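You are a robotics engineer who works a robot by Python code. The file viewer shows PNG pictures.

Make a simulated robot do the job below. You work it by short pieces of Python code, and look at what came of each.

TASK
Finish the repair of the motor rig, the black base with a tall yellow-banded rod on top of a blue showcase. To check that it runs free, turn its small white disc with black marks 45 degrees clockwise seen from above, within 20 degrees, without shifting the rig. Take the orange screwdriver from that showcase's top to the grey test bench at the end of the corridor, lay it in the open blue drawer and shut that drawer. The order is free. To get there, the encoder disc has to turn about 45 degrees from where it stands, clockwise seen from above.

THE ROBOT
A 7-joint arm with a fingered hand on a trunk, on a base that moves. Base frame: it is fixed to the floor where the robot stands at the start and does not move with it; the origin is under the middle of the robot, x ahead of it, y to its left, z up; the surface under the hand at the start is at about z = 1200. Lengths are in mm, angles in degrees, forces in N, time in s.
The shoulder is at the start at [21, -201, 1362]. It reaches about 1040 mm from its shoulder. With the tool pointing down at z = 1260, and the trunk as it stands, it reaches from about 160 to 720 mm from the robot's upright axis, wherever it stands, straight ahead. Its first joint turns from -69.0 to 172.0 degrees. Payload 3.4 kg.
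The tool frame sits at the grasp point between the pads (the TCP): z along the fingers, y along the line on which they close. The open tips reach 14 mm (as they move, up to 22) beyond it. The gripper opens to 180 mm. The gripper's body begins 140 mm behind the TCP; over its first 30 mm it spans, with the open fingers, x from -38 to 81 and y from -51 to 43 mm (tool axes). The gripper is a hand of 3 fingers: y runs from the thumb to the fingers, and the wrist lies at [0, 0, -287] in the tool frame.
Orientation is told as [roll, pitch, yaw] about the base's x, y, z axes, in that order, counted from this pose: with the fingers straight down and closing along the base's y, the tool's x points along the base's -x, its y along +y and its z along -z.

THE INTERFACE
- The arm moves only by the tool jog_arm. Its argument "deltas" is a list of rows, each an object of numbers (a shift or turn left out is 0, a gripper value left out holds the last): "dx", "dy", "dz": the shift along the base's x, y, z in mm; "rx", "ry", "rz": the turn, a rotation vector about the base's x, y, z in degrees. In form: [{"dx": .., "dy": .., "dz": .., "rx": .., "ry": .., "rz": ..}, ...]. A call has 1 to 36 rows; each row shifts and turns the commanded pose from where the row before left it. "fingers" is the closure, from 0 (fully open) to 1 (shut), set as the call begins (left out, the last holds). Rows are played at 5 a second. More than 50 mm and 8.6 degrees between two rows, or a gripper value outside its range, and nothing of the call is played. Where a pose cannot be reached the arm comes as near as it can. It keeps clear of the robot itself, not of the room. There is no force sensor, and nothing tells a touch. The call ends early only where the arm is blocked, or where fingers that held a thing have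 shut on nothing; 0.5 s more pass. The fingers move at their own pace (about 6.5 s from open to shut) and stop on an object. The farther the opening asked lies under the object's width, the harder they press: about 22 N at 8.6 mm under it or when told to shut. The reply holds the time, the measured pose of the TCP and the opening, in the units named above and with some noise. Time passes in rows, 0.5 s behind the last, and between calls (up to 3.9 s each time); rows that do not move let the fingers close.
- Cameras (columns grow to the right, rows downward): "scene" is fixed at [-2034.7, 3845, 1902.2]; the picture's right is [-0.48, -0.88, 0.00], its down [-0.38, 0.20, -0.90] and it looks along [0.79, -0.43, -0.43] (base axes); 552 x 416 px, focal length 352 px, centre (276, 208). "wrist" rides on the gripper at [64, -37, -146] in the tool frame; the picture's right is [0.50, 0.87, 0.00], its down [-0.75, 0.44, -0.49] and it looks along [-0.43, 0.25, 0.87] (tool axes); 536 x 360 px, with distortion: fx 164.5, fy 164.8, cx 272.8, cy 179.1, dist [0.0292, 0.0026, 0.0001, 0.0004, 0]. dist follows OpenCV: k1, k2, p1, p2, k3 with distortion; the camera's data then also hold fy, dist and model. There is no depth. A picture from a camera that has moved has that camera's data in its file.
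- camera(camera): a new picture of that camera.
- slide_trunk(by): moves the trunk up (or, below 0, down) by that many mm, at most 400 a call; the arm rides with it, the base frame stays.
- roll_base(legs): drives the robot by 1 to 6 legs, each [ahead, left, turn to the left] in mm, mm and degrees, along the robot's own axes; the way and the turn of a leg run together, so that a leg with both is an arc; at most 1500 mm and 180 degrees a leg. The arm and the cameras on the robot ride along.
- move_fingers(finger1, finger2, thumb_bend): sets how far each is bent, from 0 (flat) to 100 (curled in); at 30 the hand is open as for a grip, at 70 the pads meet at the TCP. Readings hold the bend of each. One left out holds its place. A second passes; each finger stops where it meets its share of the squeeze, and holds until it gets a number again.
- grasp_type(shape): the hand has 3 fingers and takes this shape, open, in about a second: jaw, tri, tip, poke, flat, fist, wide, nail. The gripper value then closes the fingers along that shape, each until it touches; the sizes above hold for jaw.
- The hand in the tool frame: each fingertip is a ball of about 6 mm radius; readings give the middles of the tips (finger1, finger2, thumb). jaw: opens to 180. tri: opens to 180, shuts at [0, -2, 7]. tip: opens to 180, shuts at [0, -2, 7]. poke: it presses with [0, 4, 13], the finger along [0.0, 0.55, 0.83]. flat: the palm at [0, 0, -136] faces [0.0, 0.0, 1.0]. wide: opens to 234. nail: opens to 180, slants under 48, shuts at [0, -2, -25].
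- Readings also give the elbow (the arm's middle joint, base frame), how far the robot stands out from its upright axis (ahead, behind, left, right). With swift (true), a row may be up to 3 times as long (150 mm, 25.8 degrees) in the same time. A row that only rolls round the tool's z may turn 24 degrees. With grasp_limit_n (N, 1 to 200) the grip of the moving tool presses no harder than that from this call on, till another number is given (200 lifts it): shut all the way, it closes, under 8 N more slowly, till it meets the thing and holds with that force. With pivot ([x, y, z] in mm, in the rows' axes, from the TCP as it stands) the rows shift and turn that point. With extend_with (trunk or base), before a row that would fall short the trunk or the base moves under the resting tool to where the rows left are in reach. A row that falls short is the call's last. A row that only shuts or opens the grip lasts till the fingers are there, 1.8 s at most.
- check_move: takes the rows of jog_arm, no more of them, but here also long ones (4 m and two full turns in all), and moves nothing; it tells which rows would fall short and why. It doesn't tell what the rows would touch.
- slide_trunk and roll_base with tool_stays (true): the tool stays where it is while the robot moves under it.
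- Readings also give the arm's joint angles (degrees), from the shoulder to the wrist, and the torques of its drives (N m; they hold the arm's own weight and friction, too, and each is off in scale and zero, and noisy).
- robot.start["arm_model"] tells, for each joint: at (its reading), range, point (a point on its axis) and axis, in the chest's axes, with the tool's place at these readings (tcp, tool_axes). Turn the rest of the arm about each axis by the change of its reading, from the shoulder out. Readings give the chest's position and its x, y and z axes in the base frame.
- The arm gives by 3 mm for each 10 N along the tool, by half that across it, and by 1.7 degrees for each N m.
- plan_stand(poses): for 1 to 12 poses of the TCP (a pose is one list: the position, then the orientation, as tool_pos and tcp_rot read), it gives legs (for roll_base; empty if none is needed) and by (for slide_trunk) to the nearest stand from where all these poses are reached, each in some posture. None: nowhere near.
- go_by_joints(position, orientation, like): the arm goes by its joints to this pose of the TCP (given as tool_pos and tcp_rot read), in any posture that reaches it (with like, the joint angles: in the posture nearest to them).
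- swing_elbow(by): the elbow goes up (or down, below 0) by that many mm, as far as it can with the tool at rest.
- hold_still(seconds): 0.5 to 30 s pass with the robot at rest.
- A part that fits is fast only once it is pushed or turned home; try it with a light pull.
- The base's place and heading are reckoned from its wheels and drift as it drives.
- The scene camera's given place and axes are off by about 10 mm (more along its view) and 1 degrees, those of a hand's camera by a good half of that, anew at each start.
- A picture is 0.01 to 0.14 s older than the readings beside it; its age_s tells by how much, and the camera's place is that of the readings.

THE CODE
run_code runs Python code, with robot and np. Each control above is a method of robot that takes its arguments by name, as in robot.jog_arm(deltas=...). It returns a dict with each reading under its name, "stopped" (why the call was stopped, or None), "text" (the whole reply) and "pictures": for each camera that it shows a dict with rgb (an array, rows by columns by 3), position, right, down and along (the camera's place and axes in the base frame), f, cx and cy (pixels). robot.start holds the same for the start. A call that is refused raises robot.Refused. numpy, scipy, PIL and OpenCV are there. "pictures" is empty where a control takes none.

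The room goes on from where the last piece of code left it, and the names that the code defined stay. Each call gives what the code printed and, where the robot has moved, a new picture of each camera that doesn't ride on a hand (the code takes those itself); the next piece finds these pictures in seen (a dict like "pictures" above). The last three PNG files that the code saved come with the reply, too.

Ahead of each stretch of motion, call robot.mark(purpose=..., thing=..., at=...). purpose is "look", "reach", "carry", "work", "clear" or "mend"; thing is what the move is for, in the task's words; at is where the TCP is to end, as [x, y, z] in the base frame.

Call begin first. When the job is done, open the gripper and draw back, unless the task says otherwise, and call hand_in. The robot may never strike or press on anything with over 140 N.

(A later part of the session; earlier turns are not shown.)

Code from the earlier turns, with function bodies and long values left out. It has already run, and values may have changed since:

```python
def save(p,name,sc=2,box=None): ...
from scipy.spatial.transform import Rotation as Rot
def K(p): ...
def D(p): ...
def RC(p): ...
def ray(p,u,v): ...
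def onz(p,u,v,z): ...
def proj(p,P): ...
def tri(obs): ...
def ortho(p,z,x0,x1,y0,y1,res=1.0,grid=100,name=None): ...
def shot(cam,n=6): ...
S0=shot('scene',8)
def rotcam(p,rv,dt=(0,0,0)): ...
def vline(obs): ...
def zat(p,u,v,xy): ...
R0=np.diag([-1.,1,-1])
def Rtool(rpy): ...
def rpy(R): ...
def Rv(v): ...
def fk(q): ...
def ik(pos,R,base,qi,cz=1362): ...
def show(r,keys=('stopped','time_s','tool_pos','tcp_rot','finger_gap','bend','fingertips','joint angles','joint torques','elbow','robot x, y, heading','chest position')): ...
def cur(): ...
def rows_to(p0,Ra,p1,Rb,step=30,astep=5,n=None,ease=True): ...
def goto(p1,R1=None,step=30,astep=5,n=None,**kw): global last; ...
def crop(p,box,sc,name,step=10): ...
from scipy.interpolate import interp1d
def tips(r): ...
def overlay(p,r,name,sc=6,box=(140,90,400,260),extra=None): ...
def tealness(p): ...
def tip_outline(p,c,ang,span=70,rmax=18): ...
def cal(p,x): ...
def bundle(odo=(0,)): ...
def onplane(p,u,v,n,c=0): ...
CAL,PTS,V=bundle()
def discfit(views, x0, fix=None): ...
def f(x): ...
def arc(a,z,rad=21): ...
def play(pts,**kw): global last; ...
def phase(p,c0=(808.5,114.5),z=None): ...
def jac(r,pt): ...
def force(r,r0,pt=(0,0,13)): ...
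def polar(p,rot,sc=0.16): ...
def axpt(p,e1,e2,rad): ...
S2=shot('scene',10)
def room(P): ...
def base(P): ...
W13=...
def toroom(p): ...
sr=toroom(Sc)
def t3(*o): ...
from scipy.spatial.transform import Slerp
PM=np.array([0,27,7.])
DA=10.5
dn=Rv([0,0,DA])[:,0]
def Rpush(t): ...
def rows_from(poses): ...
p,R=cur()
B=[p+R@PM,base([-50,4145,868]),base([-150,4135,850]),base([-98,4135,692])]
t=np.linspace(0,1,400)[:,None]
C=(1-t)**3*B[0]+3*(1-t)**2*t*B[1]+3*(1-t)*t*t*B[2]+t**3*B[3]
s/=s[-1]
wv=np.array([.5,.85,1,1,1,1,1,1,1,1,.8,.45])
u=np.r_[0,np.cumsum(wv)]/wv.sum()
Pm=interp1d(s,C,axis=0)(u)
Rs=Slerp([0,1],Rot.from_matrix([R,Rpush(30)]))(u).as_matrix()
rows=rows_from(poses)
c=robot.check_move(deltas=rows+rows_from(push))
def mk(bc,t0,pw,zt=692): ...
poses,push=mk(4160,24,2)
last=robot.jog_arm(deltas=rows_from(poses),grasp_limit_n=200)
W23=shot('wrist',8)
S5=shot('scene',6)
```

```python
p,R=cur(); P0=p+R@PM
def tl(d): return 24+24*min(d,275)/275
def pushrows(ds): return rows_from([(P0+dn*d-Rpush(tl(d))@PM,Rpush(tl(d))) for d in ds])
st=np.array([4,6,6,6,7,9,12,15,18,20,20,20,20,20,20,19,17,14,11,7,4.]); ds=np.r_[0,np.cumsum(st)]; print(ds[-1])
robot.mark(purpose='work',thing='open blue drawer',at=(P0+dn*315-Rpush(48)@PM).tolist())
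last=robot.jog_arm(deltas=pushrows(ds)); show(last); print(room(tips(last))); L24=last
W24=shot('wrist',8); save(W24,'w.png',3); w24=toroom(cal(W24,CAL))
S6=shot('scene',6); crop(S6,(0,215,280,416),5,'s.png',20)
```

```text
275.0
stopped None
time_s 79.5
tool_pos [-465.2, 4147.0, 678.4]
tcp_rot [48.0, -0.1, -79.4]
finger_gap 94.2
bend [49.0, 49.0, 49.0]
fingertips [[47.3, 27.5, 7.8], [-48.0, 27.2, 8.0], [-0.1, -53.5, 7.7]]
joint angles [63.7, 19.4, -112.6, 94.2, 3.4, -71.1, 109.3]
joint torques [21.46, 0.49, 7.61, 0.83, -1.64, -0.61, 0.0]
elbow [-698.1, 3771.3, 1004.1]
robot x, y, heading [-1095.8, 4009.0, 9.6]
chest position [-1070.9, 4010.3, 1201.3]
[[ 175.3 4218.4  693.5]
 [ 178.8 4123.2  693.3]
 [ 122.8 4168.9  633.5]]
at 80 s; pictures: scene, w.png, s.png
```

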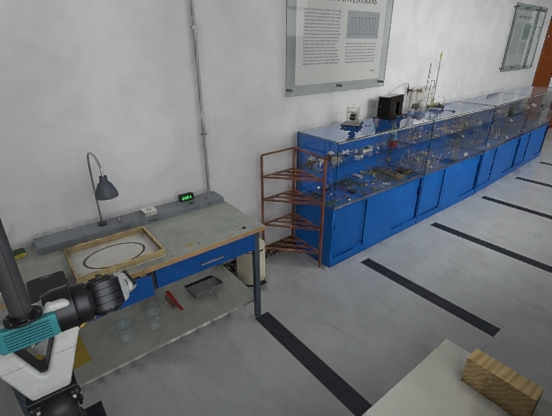

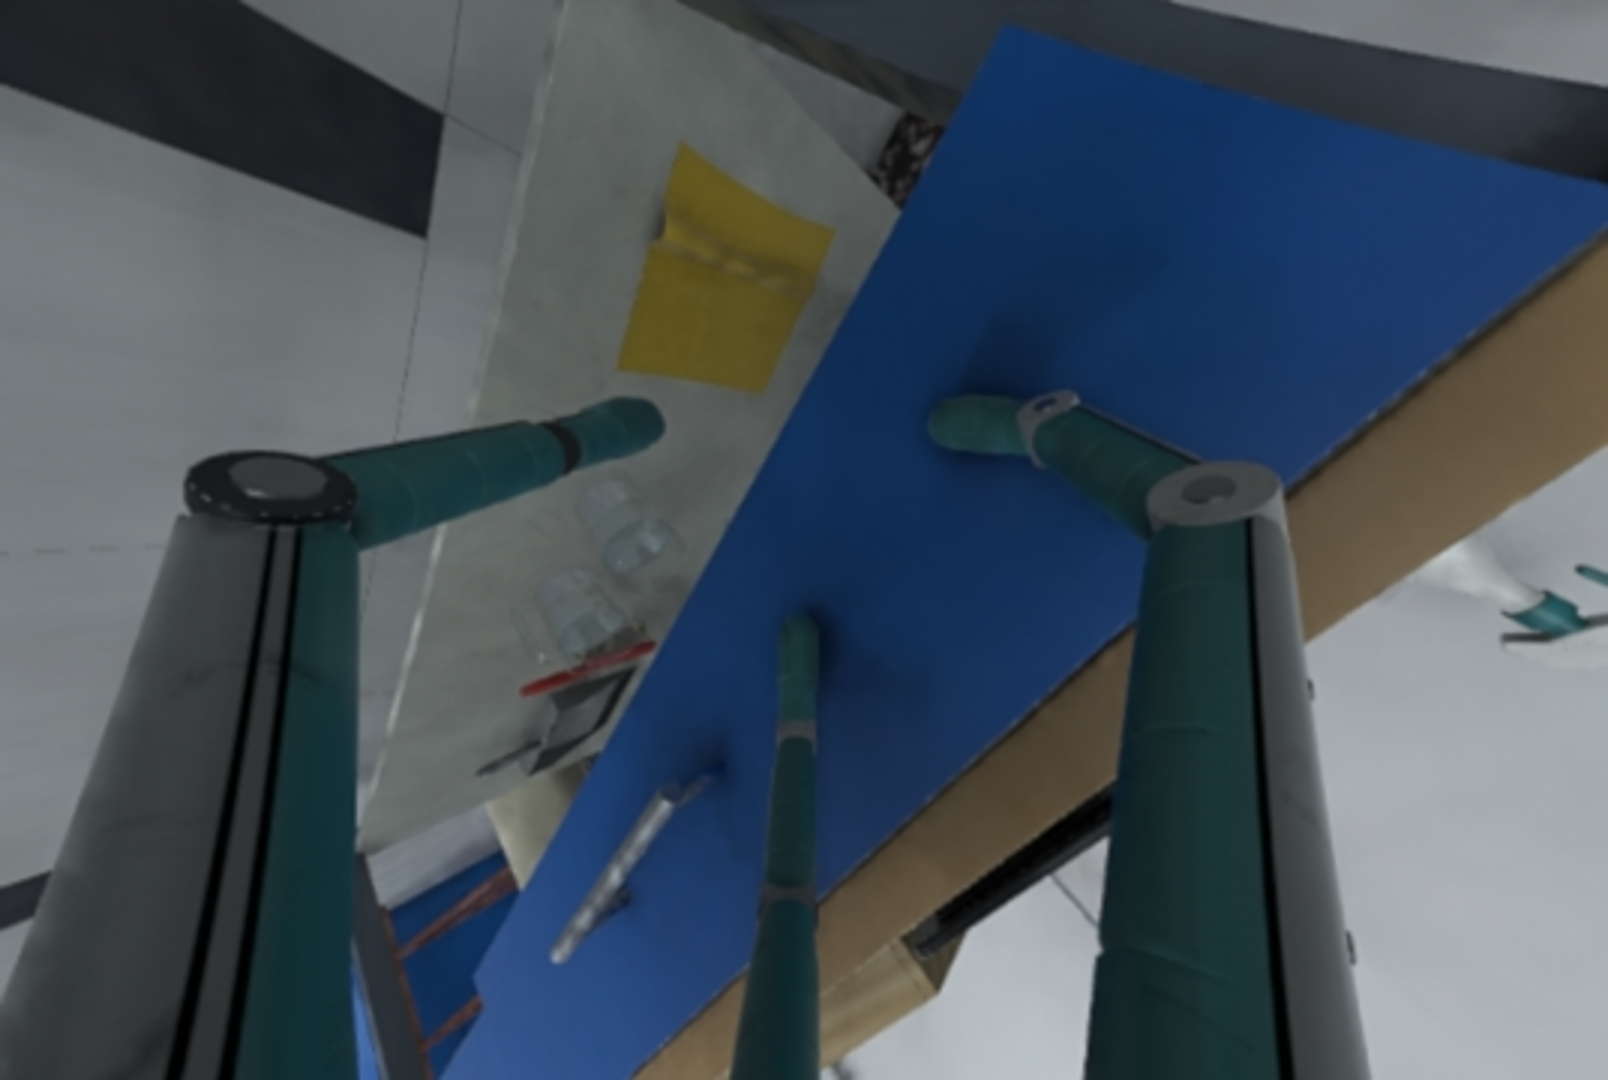

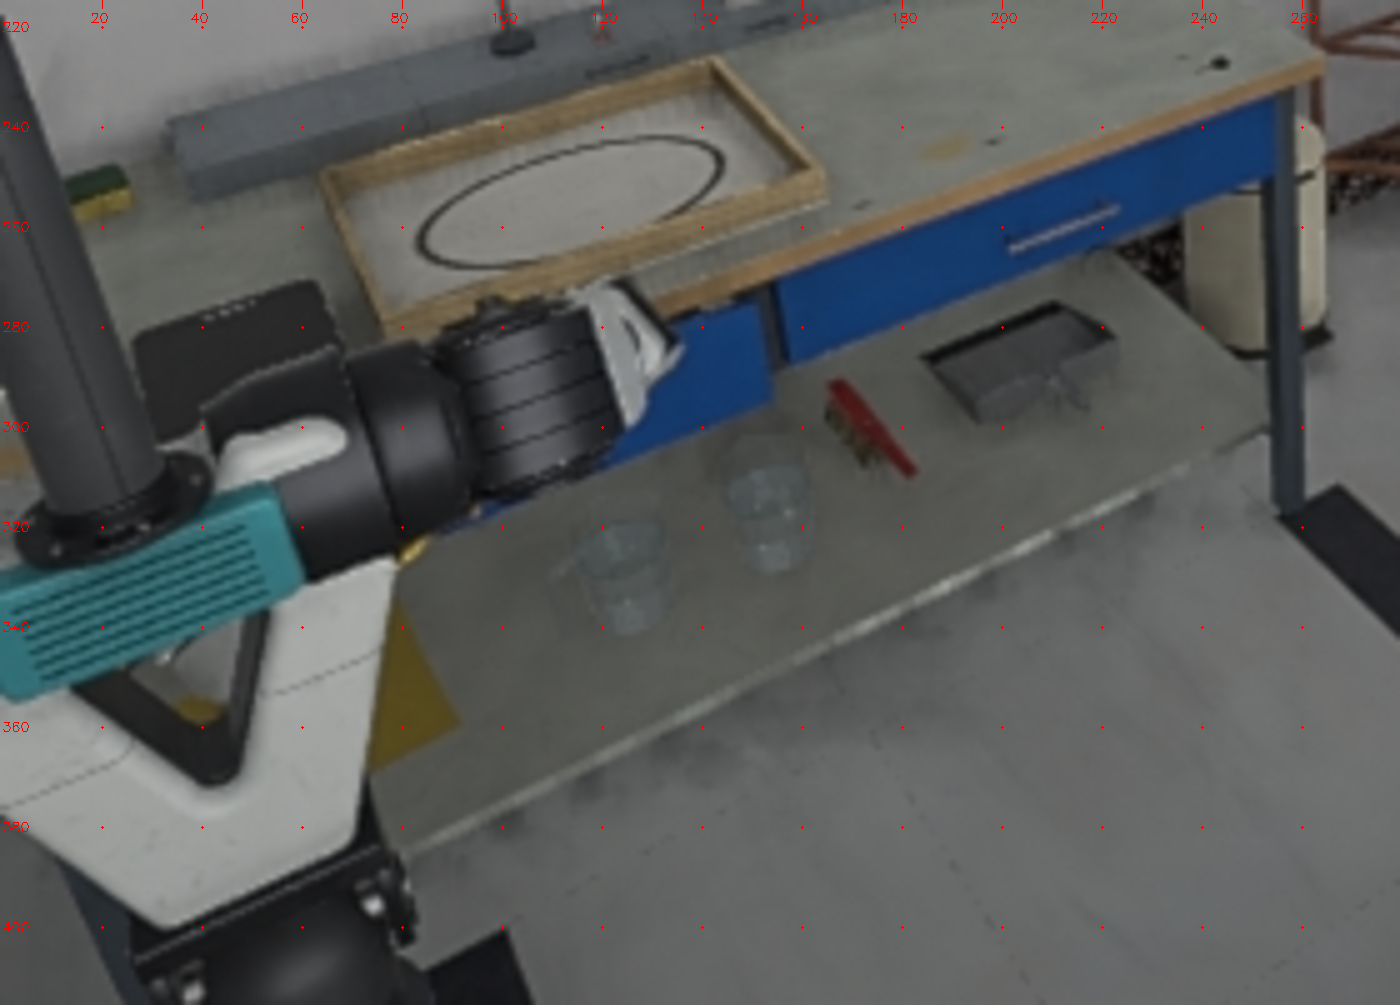

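```python
def bottom_edge(p,us,v0f):
    a=np.asarray(p['rgb'],float); bl=(a[...,2]-a[...,0]); out=[]
    for u_ in us:
        v=int(v0f(u_)); col=bl[v-7:v+9,u_]; th=(col[:3].mean()+col[-3:].mean())/2
        i=np.where(col>th)[0][-1]; out.append((u_,v-7+i+(col[i]-th)/(col[i]-col[i+1])))
    return np.array(out)
def amean(e,z=615): 
    P=np.array([onz(sr,u_,v_,z) for u_,v_ in e]); return P
E0=amean(bottom_edge(S2,range(100,170,2),lambda u_:319.5+(172.7-u_)*0.467))
E1=amean(bottom_edge(S6,range(134,152),lambda u_:295.3+(154.2-u_)*0.39))
E2=amean(bottom_edge(S6,range(162,215,2),lambda u_:287.3-(u_-157.5)*0.387))
k=np.polyfit(E2[:,1],E2[:,0],1);k0=np.polyfit(E0[:,1],E0[:,0],1);print(k,k0)
print('start',np.polyval(k0,3700),'now',E1[:,0].mean(),E1[:,1].mean(),'closed',np.polyval(k,3700))
crop(W24,(110,270,230,360),10,'a.png')
print(onz(w24,475/3-.5,975/3-.5,635),onz(w24,483/3-.5,1003/3-.5,635),onz(w24,441/3-.5,1078/3-.5,635),onz(w24,1005/3-.5,22/3-.5,635),onz(w24,760/3-.5,470/3-.5,635))
```

```text
[  0.  210.3] [ -0.  102.6]
start -27.848004411956538 now 223.78924801675618 3726.778571100253 closed 274.7930462556096
[ 202.8 3643.4  635. ] [ 240.1 3515.7  635. ] [ 255.4 3287.3  635. ] [ 181.  4309.4  635. ] [ 186.5 4156.3  635. ]
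at 80 s; pictures: a.png
```

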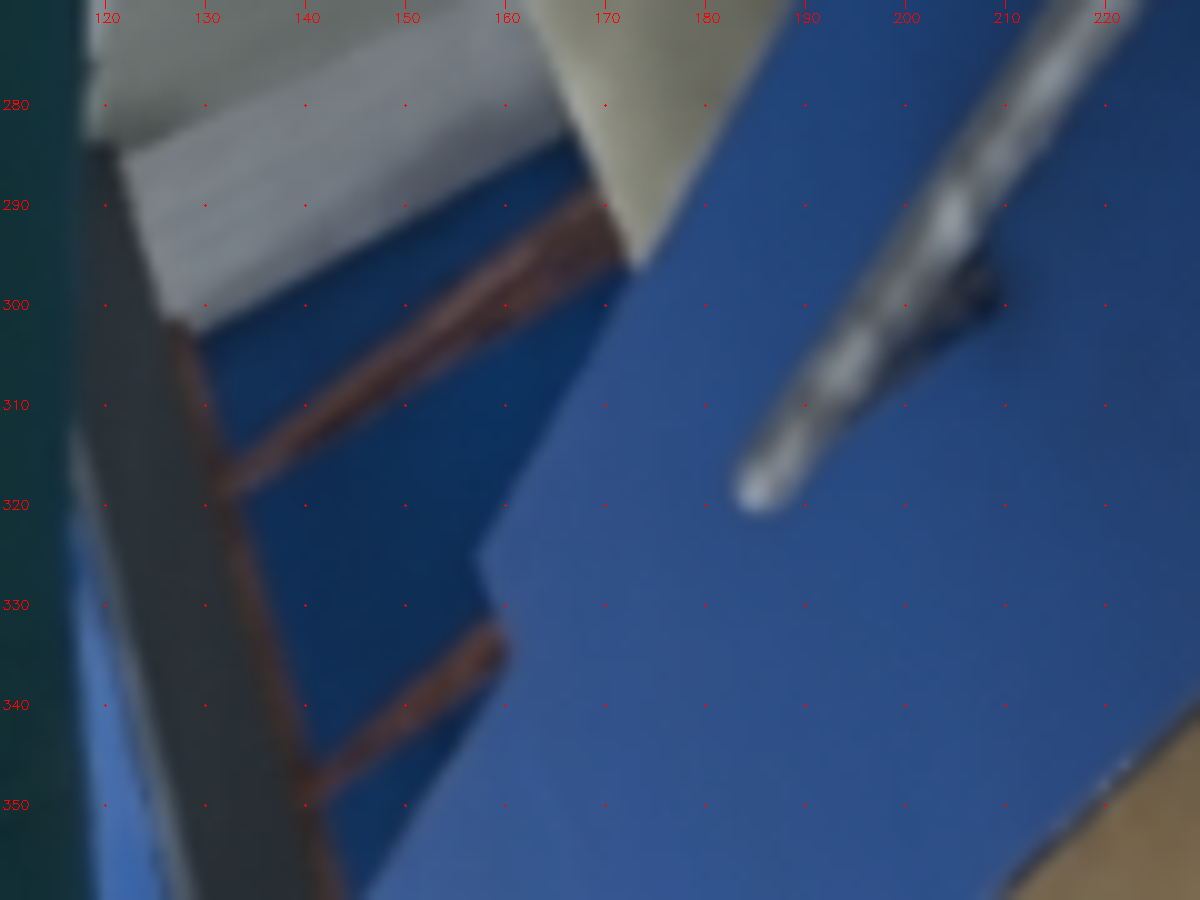

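```python
play([dn*d for d in (0,5,13,21,28,32.5,35)]); print(room(tips(last))); print(room(force(last,L24))); L25=last
W25=shot('wrist',8); save(W25,'w.png',3); w25=toroom(cal(W25,CAL)); crop(W25,(110,270,230,360),8,'a.png')
S7=shot('scene',10); crop(S7,(110,240,230,320),9,'s.png',10)
E1=amean(bottom_edge(S7,range(134,149),lambda u_:292+(152-u_)*0.39)); print(E1[:,0].mean(),E1[:,1].mean(),E2[:6].mean(0))
```

```text
stopped None
time_s 81.3
tool_pos [-430.7, 4153.0, 678.7]
tcp_rot [48.1, 0.1, -79.3]
finger_gap 92.9
bend [49.0, 49.0, 49.0]
fingertips [[45.3, 27.5, 7.1], [-46.0, 26.5, 6.4], [-0.1, -53.5, 7.7]]
joint angles [65.1, 17.9, -112.0, 88.7, 5.7, -66.5, 107.9]
joint torques [22.33, -0.22, 7.79, 0.03, -1.29, -0.8, 0.02]
elbow [-688.2, 3781.5, 1008.3]
robot x, y, heading [-1095.8, 4009.0, 9.6]
chest position [-1071.0, 4010.0, 1200.1]
tips [[-415.9 4201.9  694.5]
 [-400.1 4111.9  694.1]
 [-460.2 4147.4  633.7]]
[[ 209.8 4217.2  694.5]
 [ 212.1 4125.9  694.1]
 [ 157.9 4169.9  633.7]]
[-1.1  0.6  1.3]
258.1173770698998 3723.3561061690393 [ 270.8 3566.8  615. ]
at 81 s; pictures: scene, w.png, a.png, s.png
```

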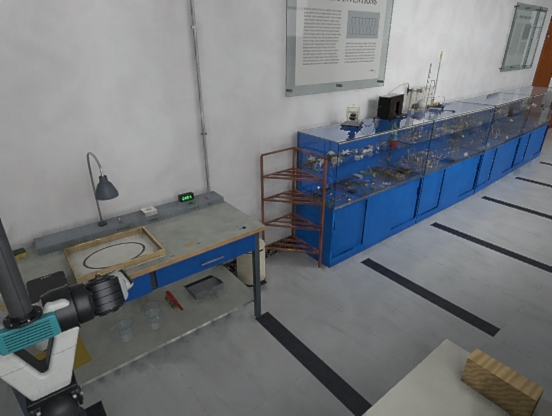

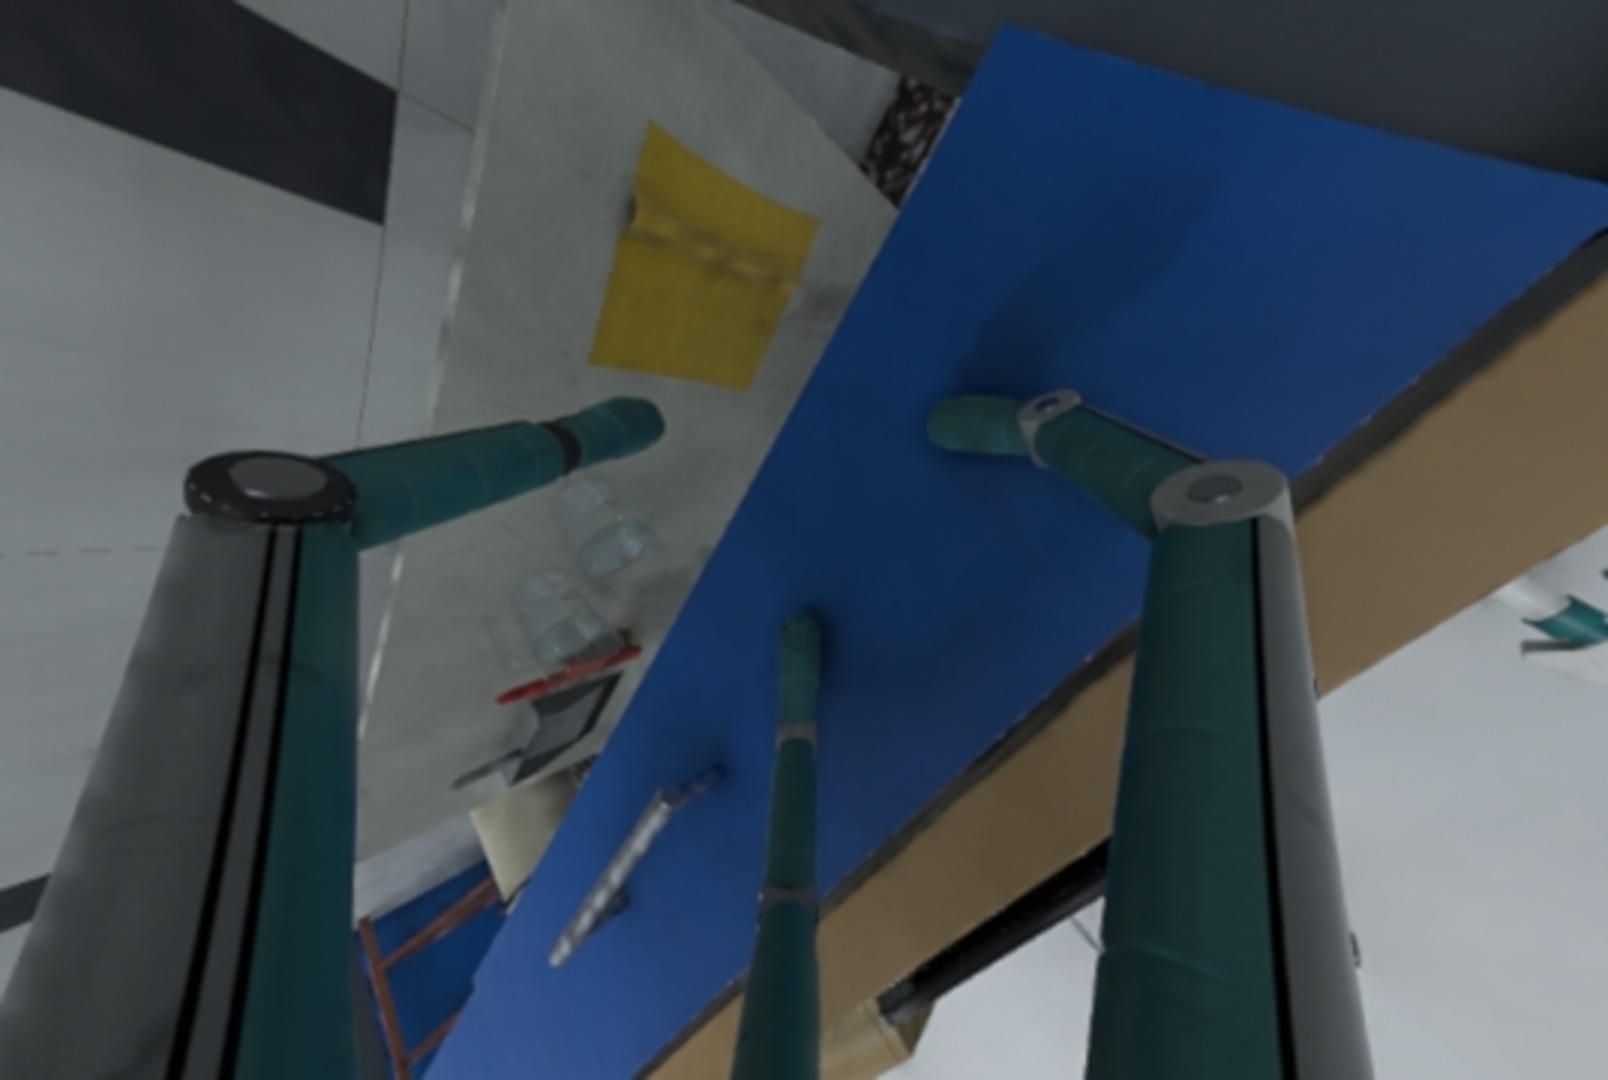

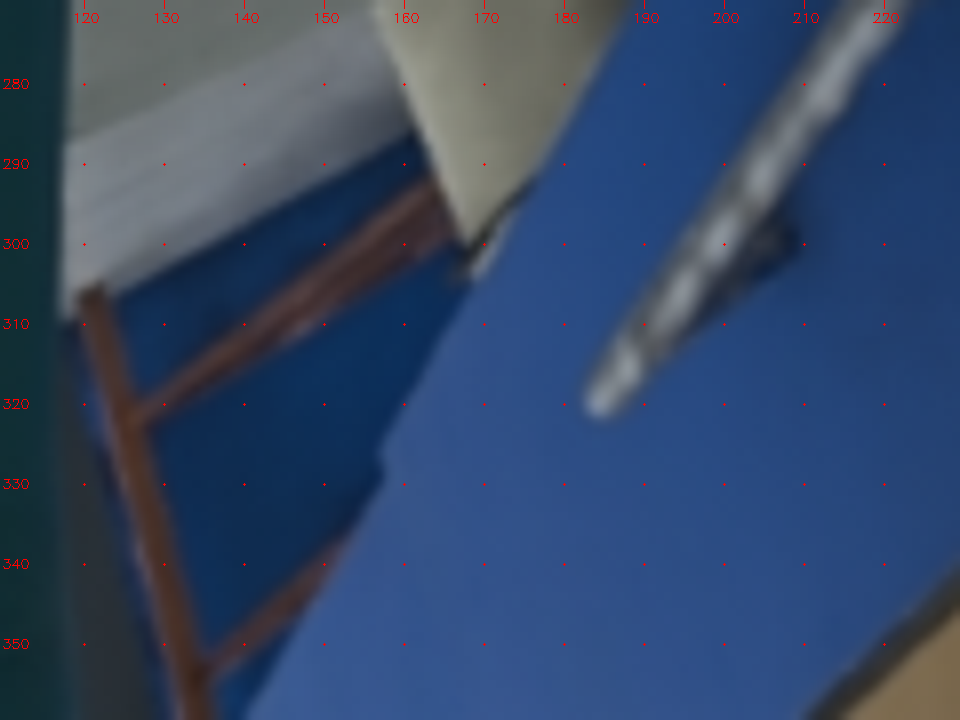

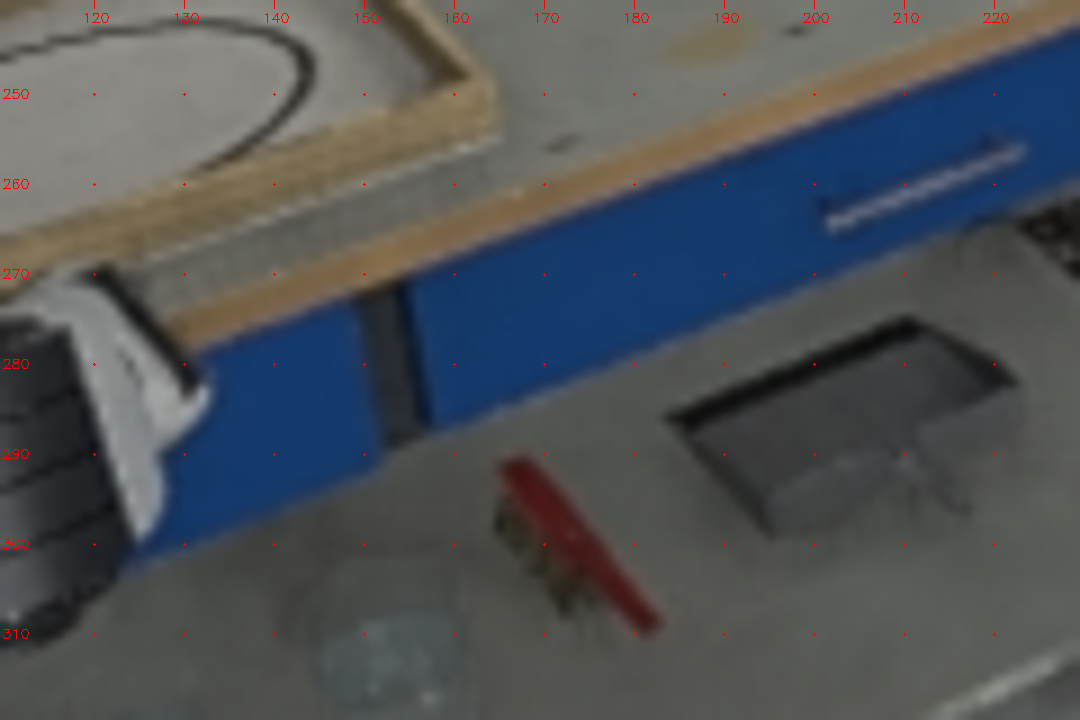

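```python
play([dn*d for d in (0,4,8,11,13.5)]); print(room(tips(last))); print(room(force(last,L25))); L26=last
W26=shot('wrist',8); save(W26,'w.png',2); crop(W26,(110,270,230,360),8,'a.png')
S8=shot('scene',10); crop(S8,(110,240,230,320),9,'s.png',10)
E1=amean(bottom_edge(S8,range(134,149),lambda u_:291+(152-u_)*0.39)); print(E1[:,0].mean(),E1[:,1].mean(),E2[:6].mean(0))
```

```text
stopped None
time_s 82.5
tool_pos [-418.5, 4155.6, 678.6]
tcp_rot [48.2, 0.2, -79.2]
finger_gap 92.7
bend [49.0, 49.0, 49.0]
fingertips [[45.4, 25.7, 6.4], [-46.5, 25.0, 6.7], [-0.1, -53.5, 7.7]]
joint angles [65.2, 17.3, -111.4, 86.7, 6.1, -65.0, 107.1]
joint torques [23.3, 0.54, 7.81, -1.77, -1.32, -0.7, -0.02]
elbow [-686.5, 3786.2, 1008.6]
robot x, y, heading [-1095.8, 4009.0, 9.6]
chest position [-1071.7, 4010.1, 1200.7]
tips [[-405.5 4204.2  693.7]
 [-388.5 4113.9  692.6]
 [-447.9 4150.   633.6]]
[[ 220.4 4218.   693.7]
 [ 223.8 4126.2  692.6]
 [ 170.4 4170.7  633.6]]
[-5.4 -1.   3.2]
268.0702017492802 3719.9461648572037 [ 270.8 3566.8  615. ]
at 83 s; pictures: scene, w.png, a.png, s.png
```

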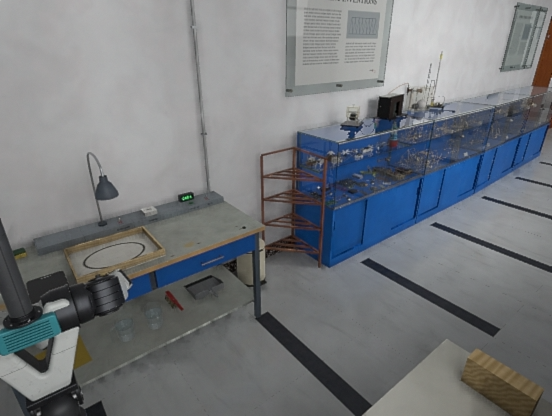

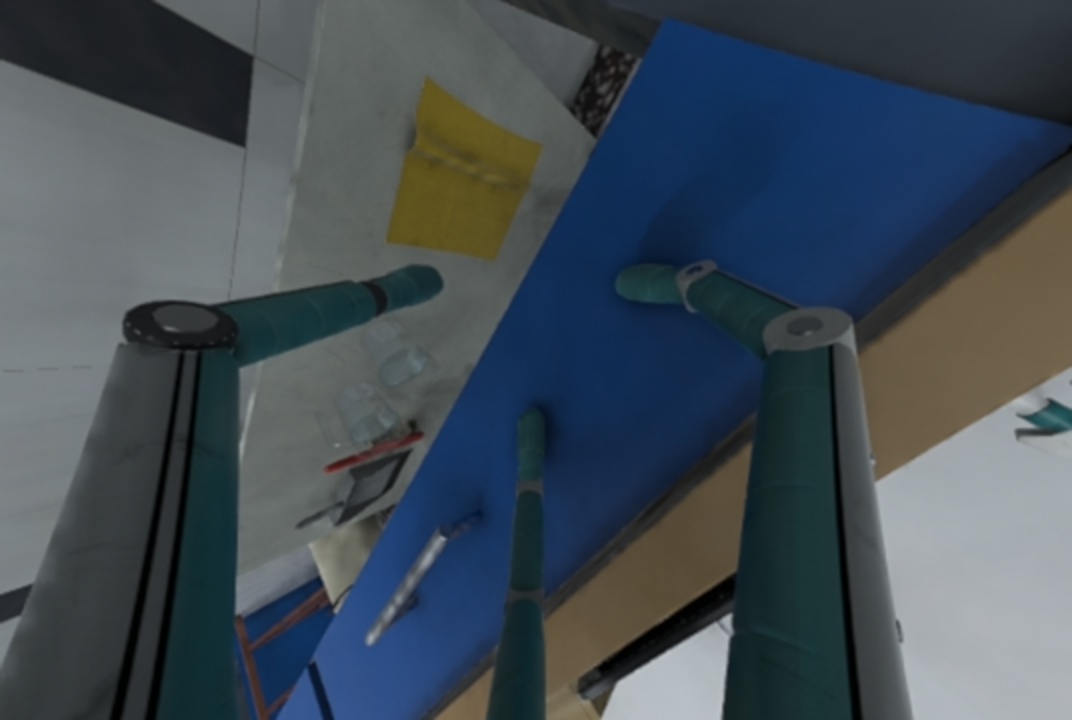

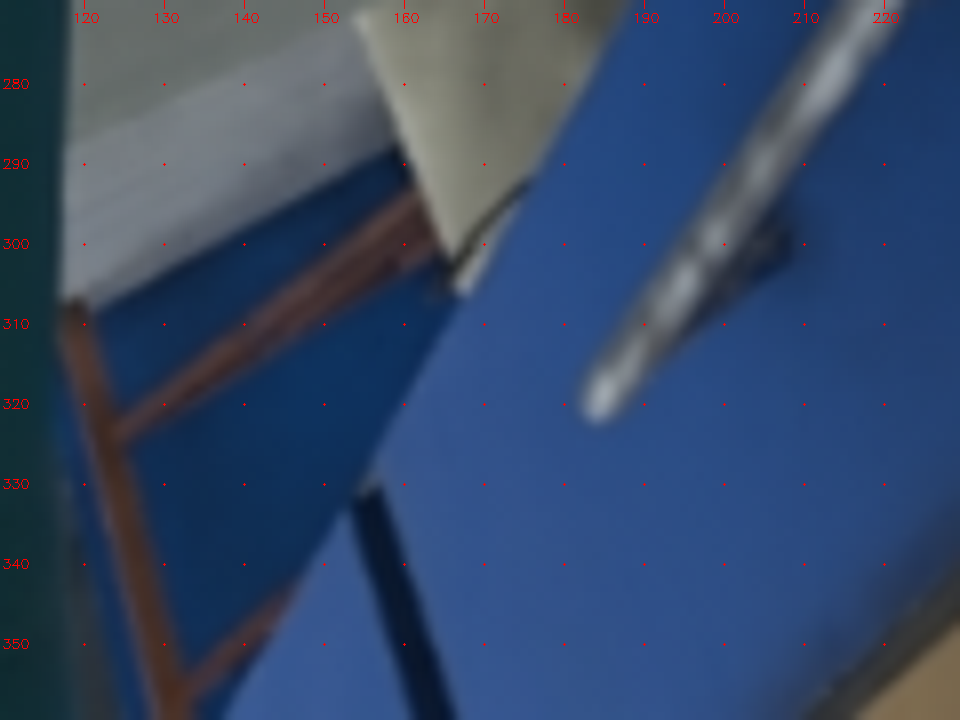

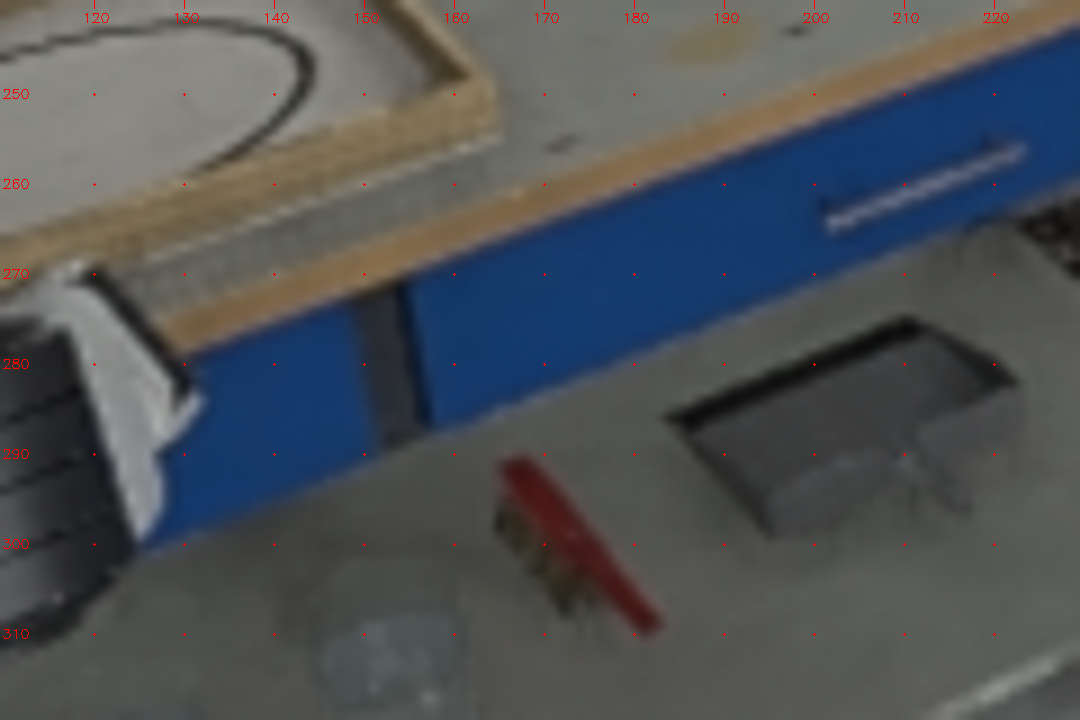

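```python
robot.mark(purpose='clear',thing='blue drawer',at=(cur()[0]-dn*160+[0,0,50]).tolist())
play([-dn*d+np.array([0,0,z]) for d,z in ((0,0),(12,0),(36,2),(66,8),(98,19),(127,33),(149,44),(160,50))],fingers=0.0)
W27=shot('wrist',8); save(W27,'w.png',3)
S9=shot('scene',10); save(S9,'s.png',3)
E1=amean(bottom_edge(S9,range(142,149),lambda u_:291+(152-u_)*0.39)); print(E1[:,0].mean())
d=np.abs(S9['rgb'].astype(float)-S0['rgb'].astype(float)).max(2); save(np.clip(d*4,0,255),'d.png',2)
print(phase(W13))
```

```text
stopped None
time_s 84.4
tool_pos [-572.4, 4124.4, 728.1]
tcp_rot [48.1, 0.2, -79.6]
finger_gap 179.2
bend [30.0, 30.0, 28.0]
fingertips [[83.6, 48.3, 7.5], [-83.2, 48.0, 7.1], [0.0, -96.9, 7.9]]
joint angles [62.5, 23.2, -114.7, 115.4, -0.2, -89.3, 111.9]
joint torques [16.21, -0.77, 5.32, 4.26, -1.09, -0.44, -0.09]
elbow [-701.8, 3746.0, 998.4]
robot x, y, heading [-1095.8, 4009.0, 9.6]
chest position [-1071.2, 4010.7, 1199.4]
tips [[-550.3 4213.4  759.3]
 [-520.6 4049.2  758.8]
 [-630.3 4114.   650.7]]
268.2055036280224
(np.float64(496.45536661768557), np.float64(808.0), np.float64(114.75), np.float64(23.5))
at 84 s; pictures: scene, w.png, s.png, d.png
```

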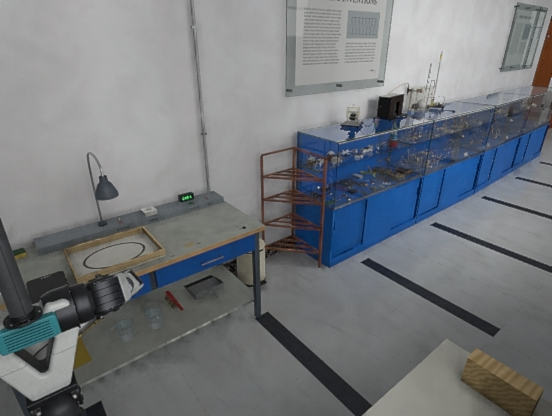

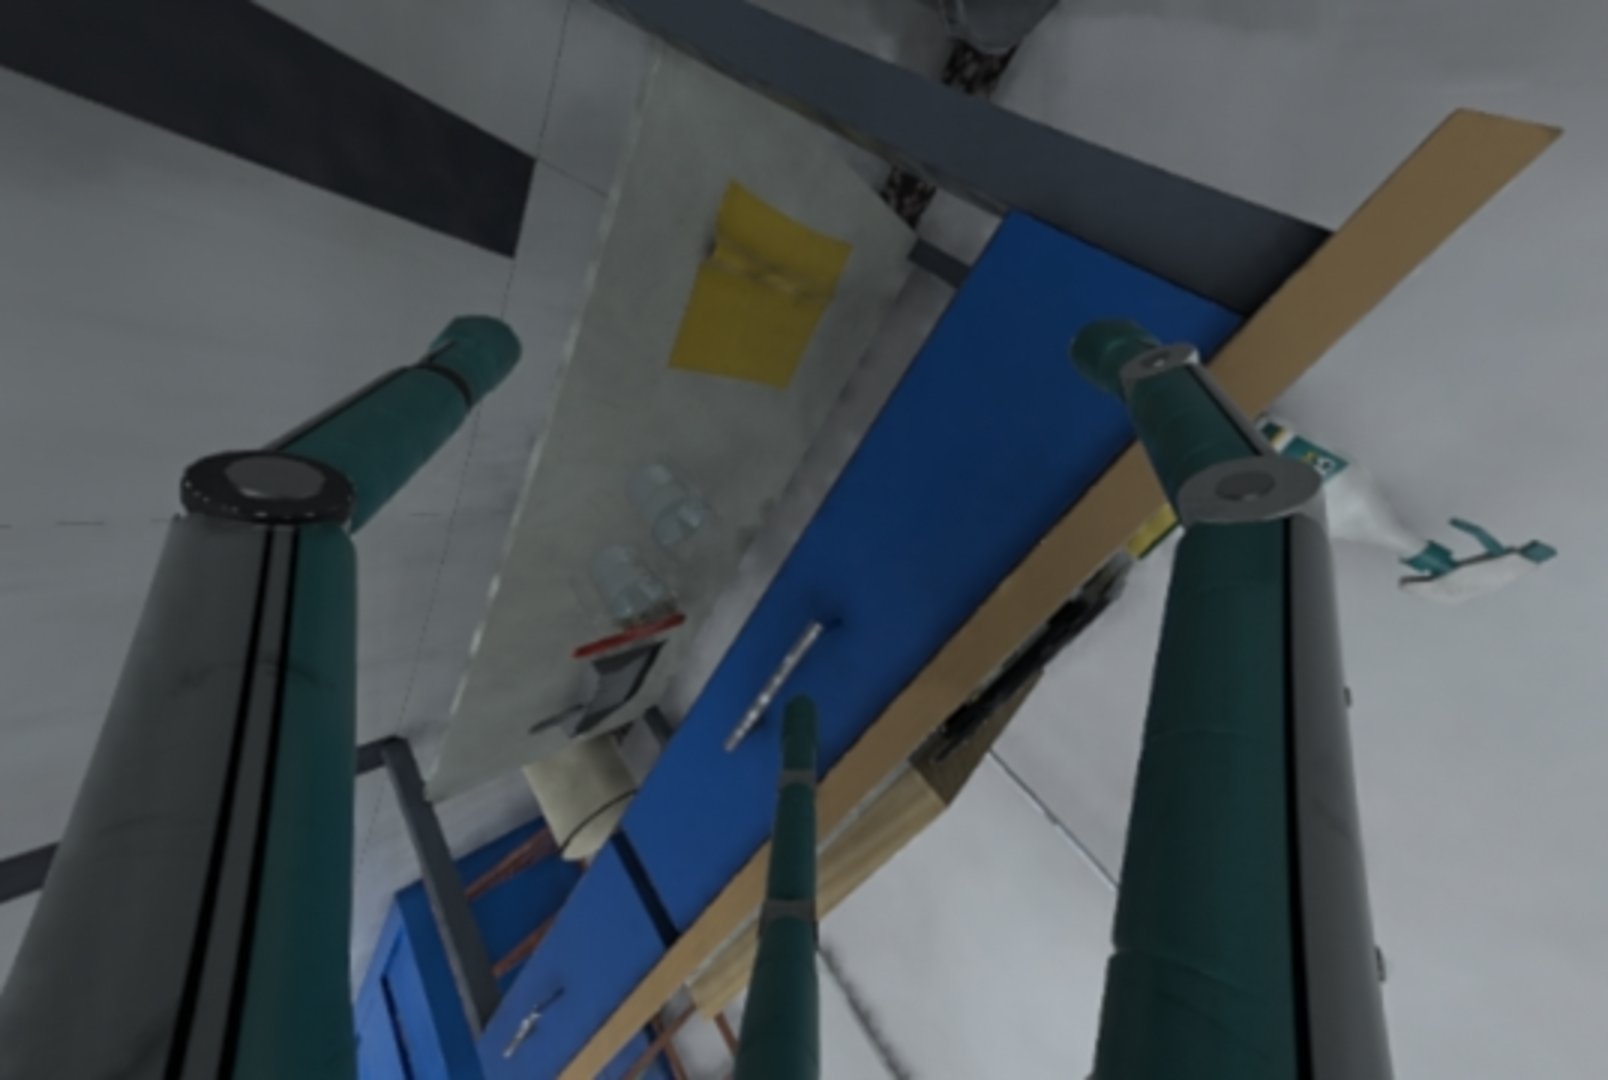

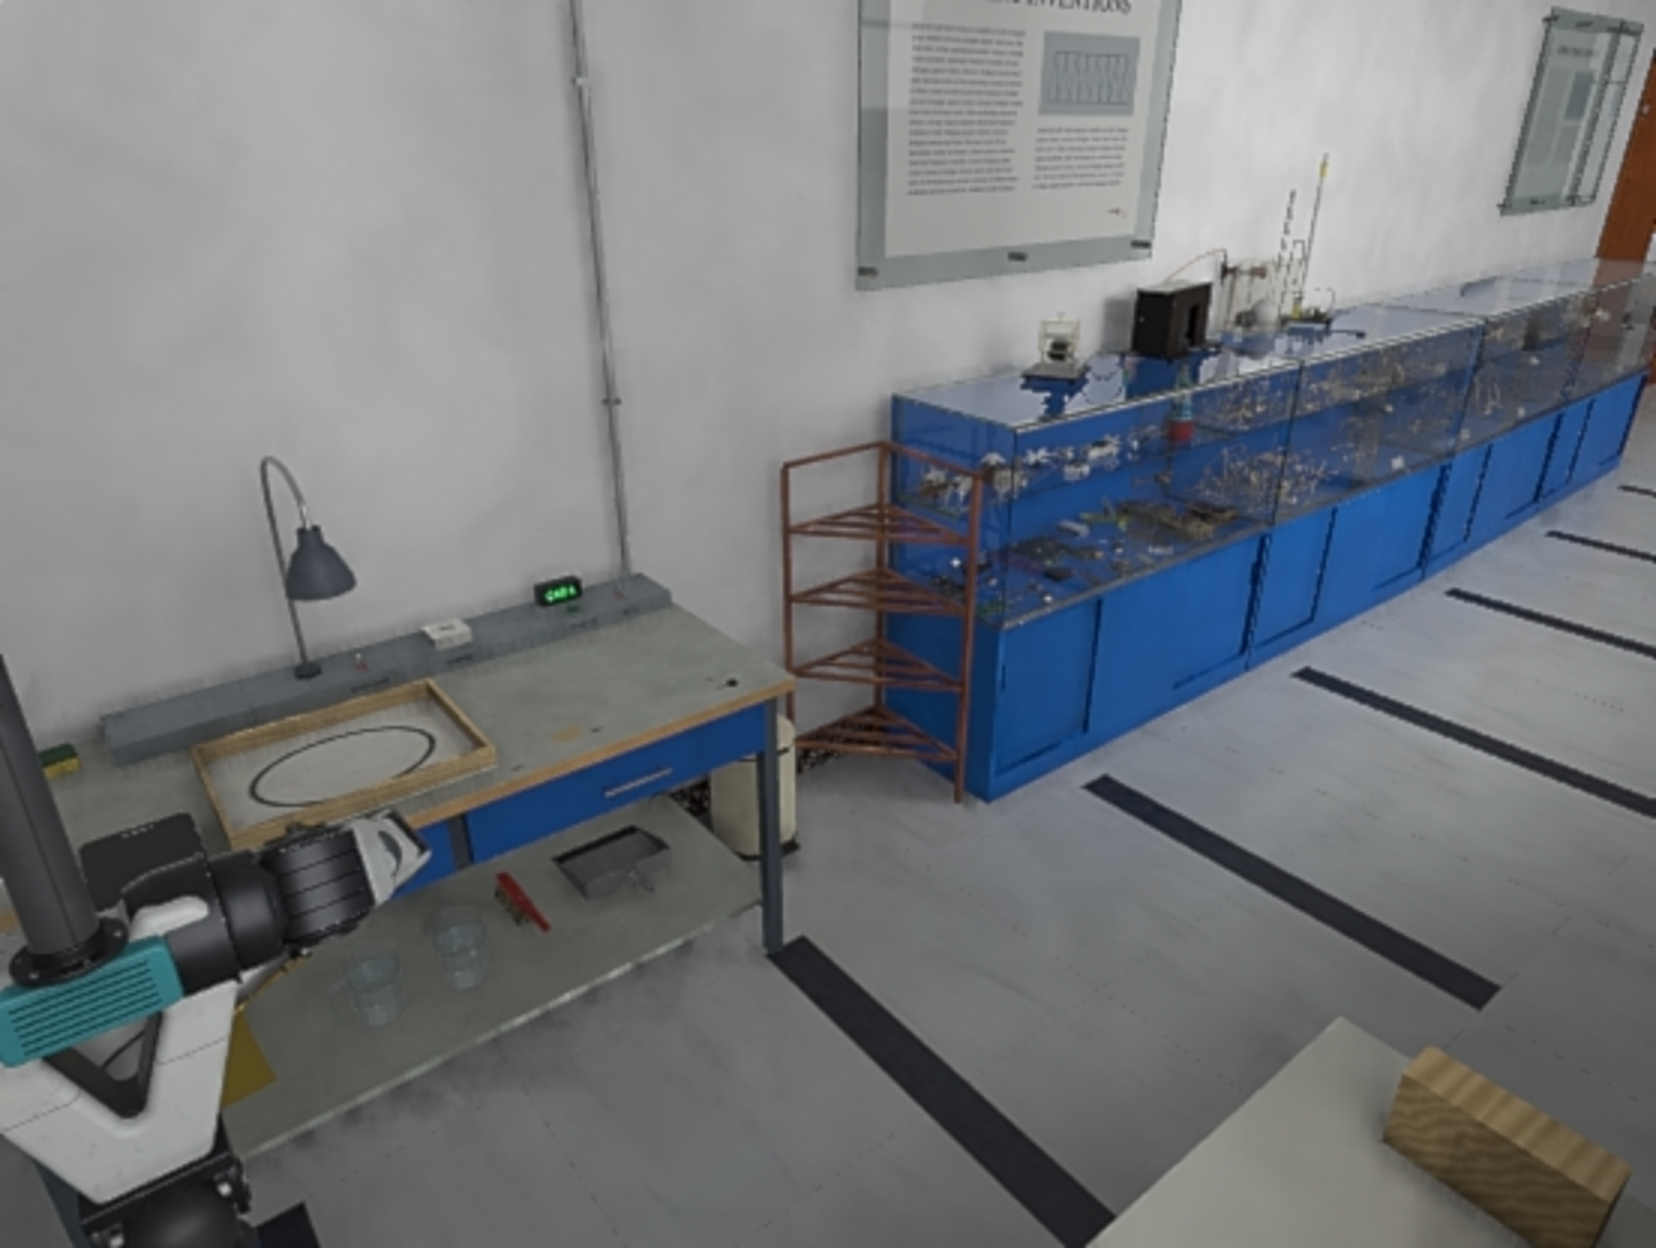

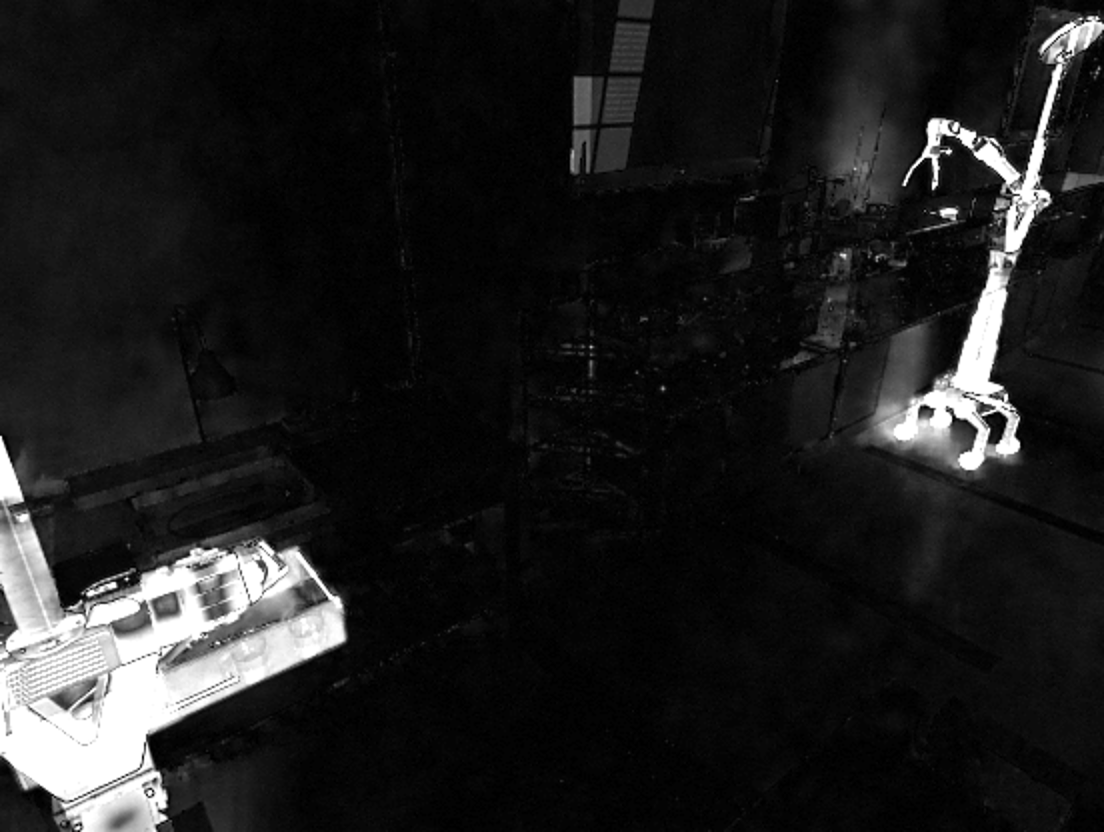

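Request:
hand_in()

```text
Handed in.
```

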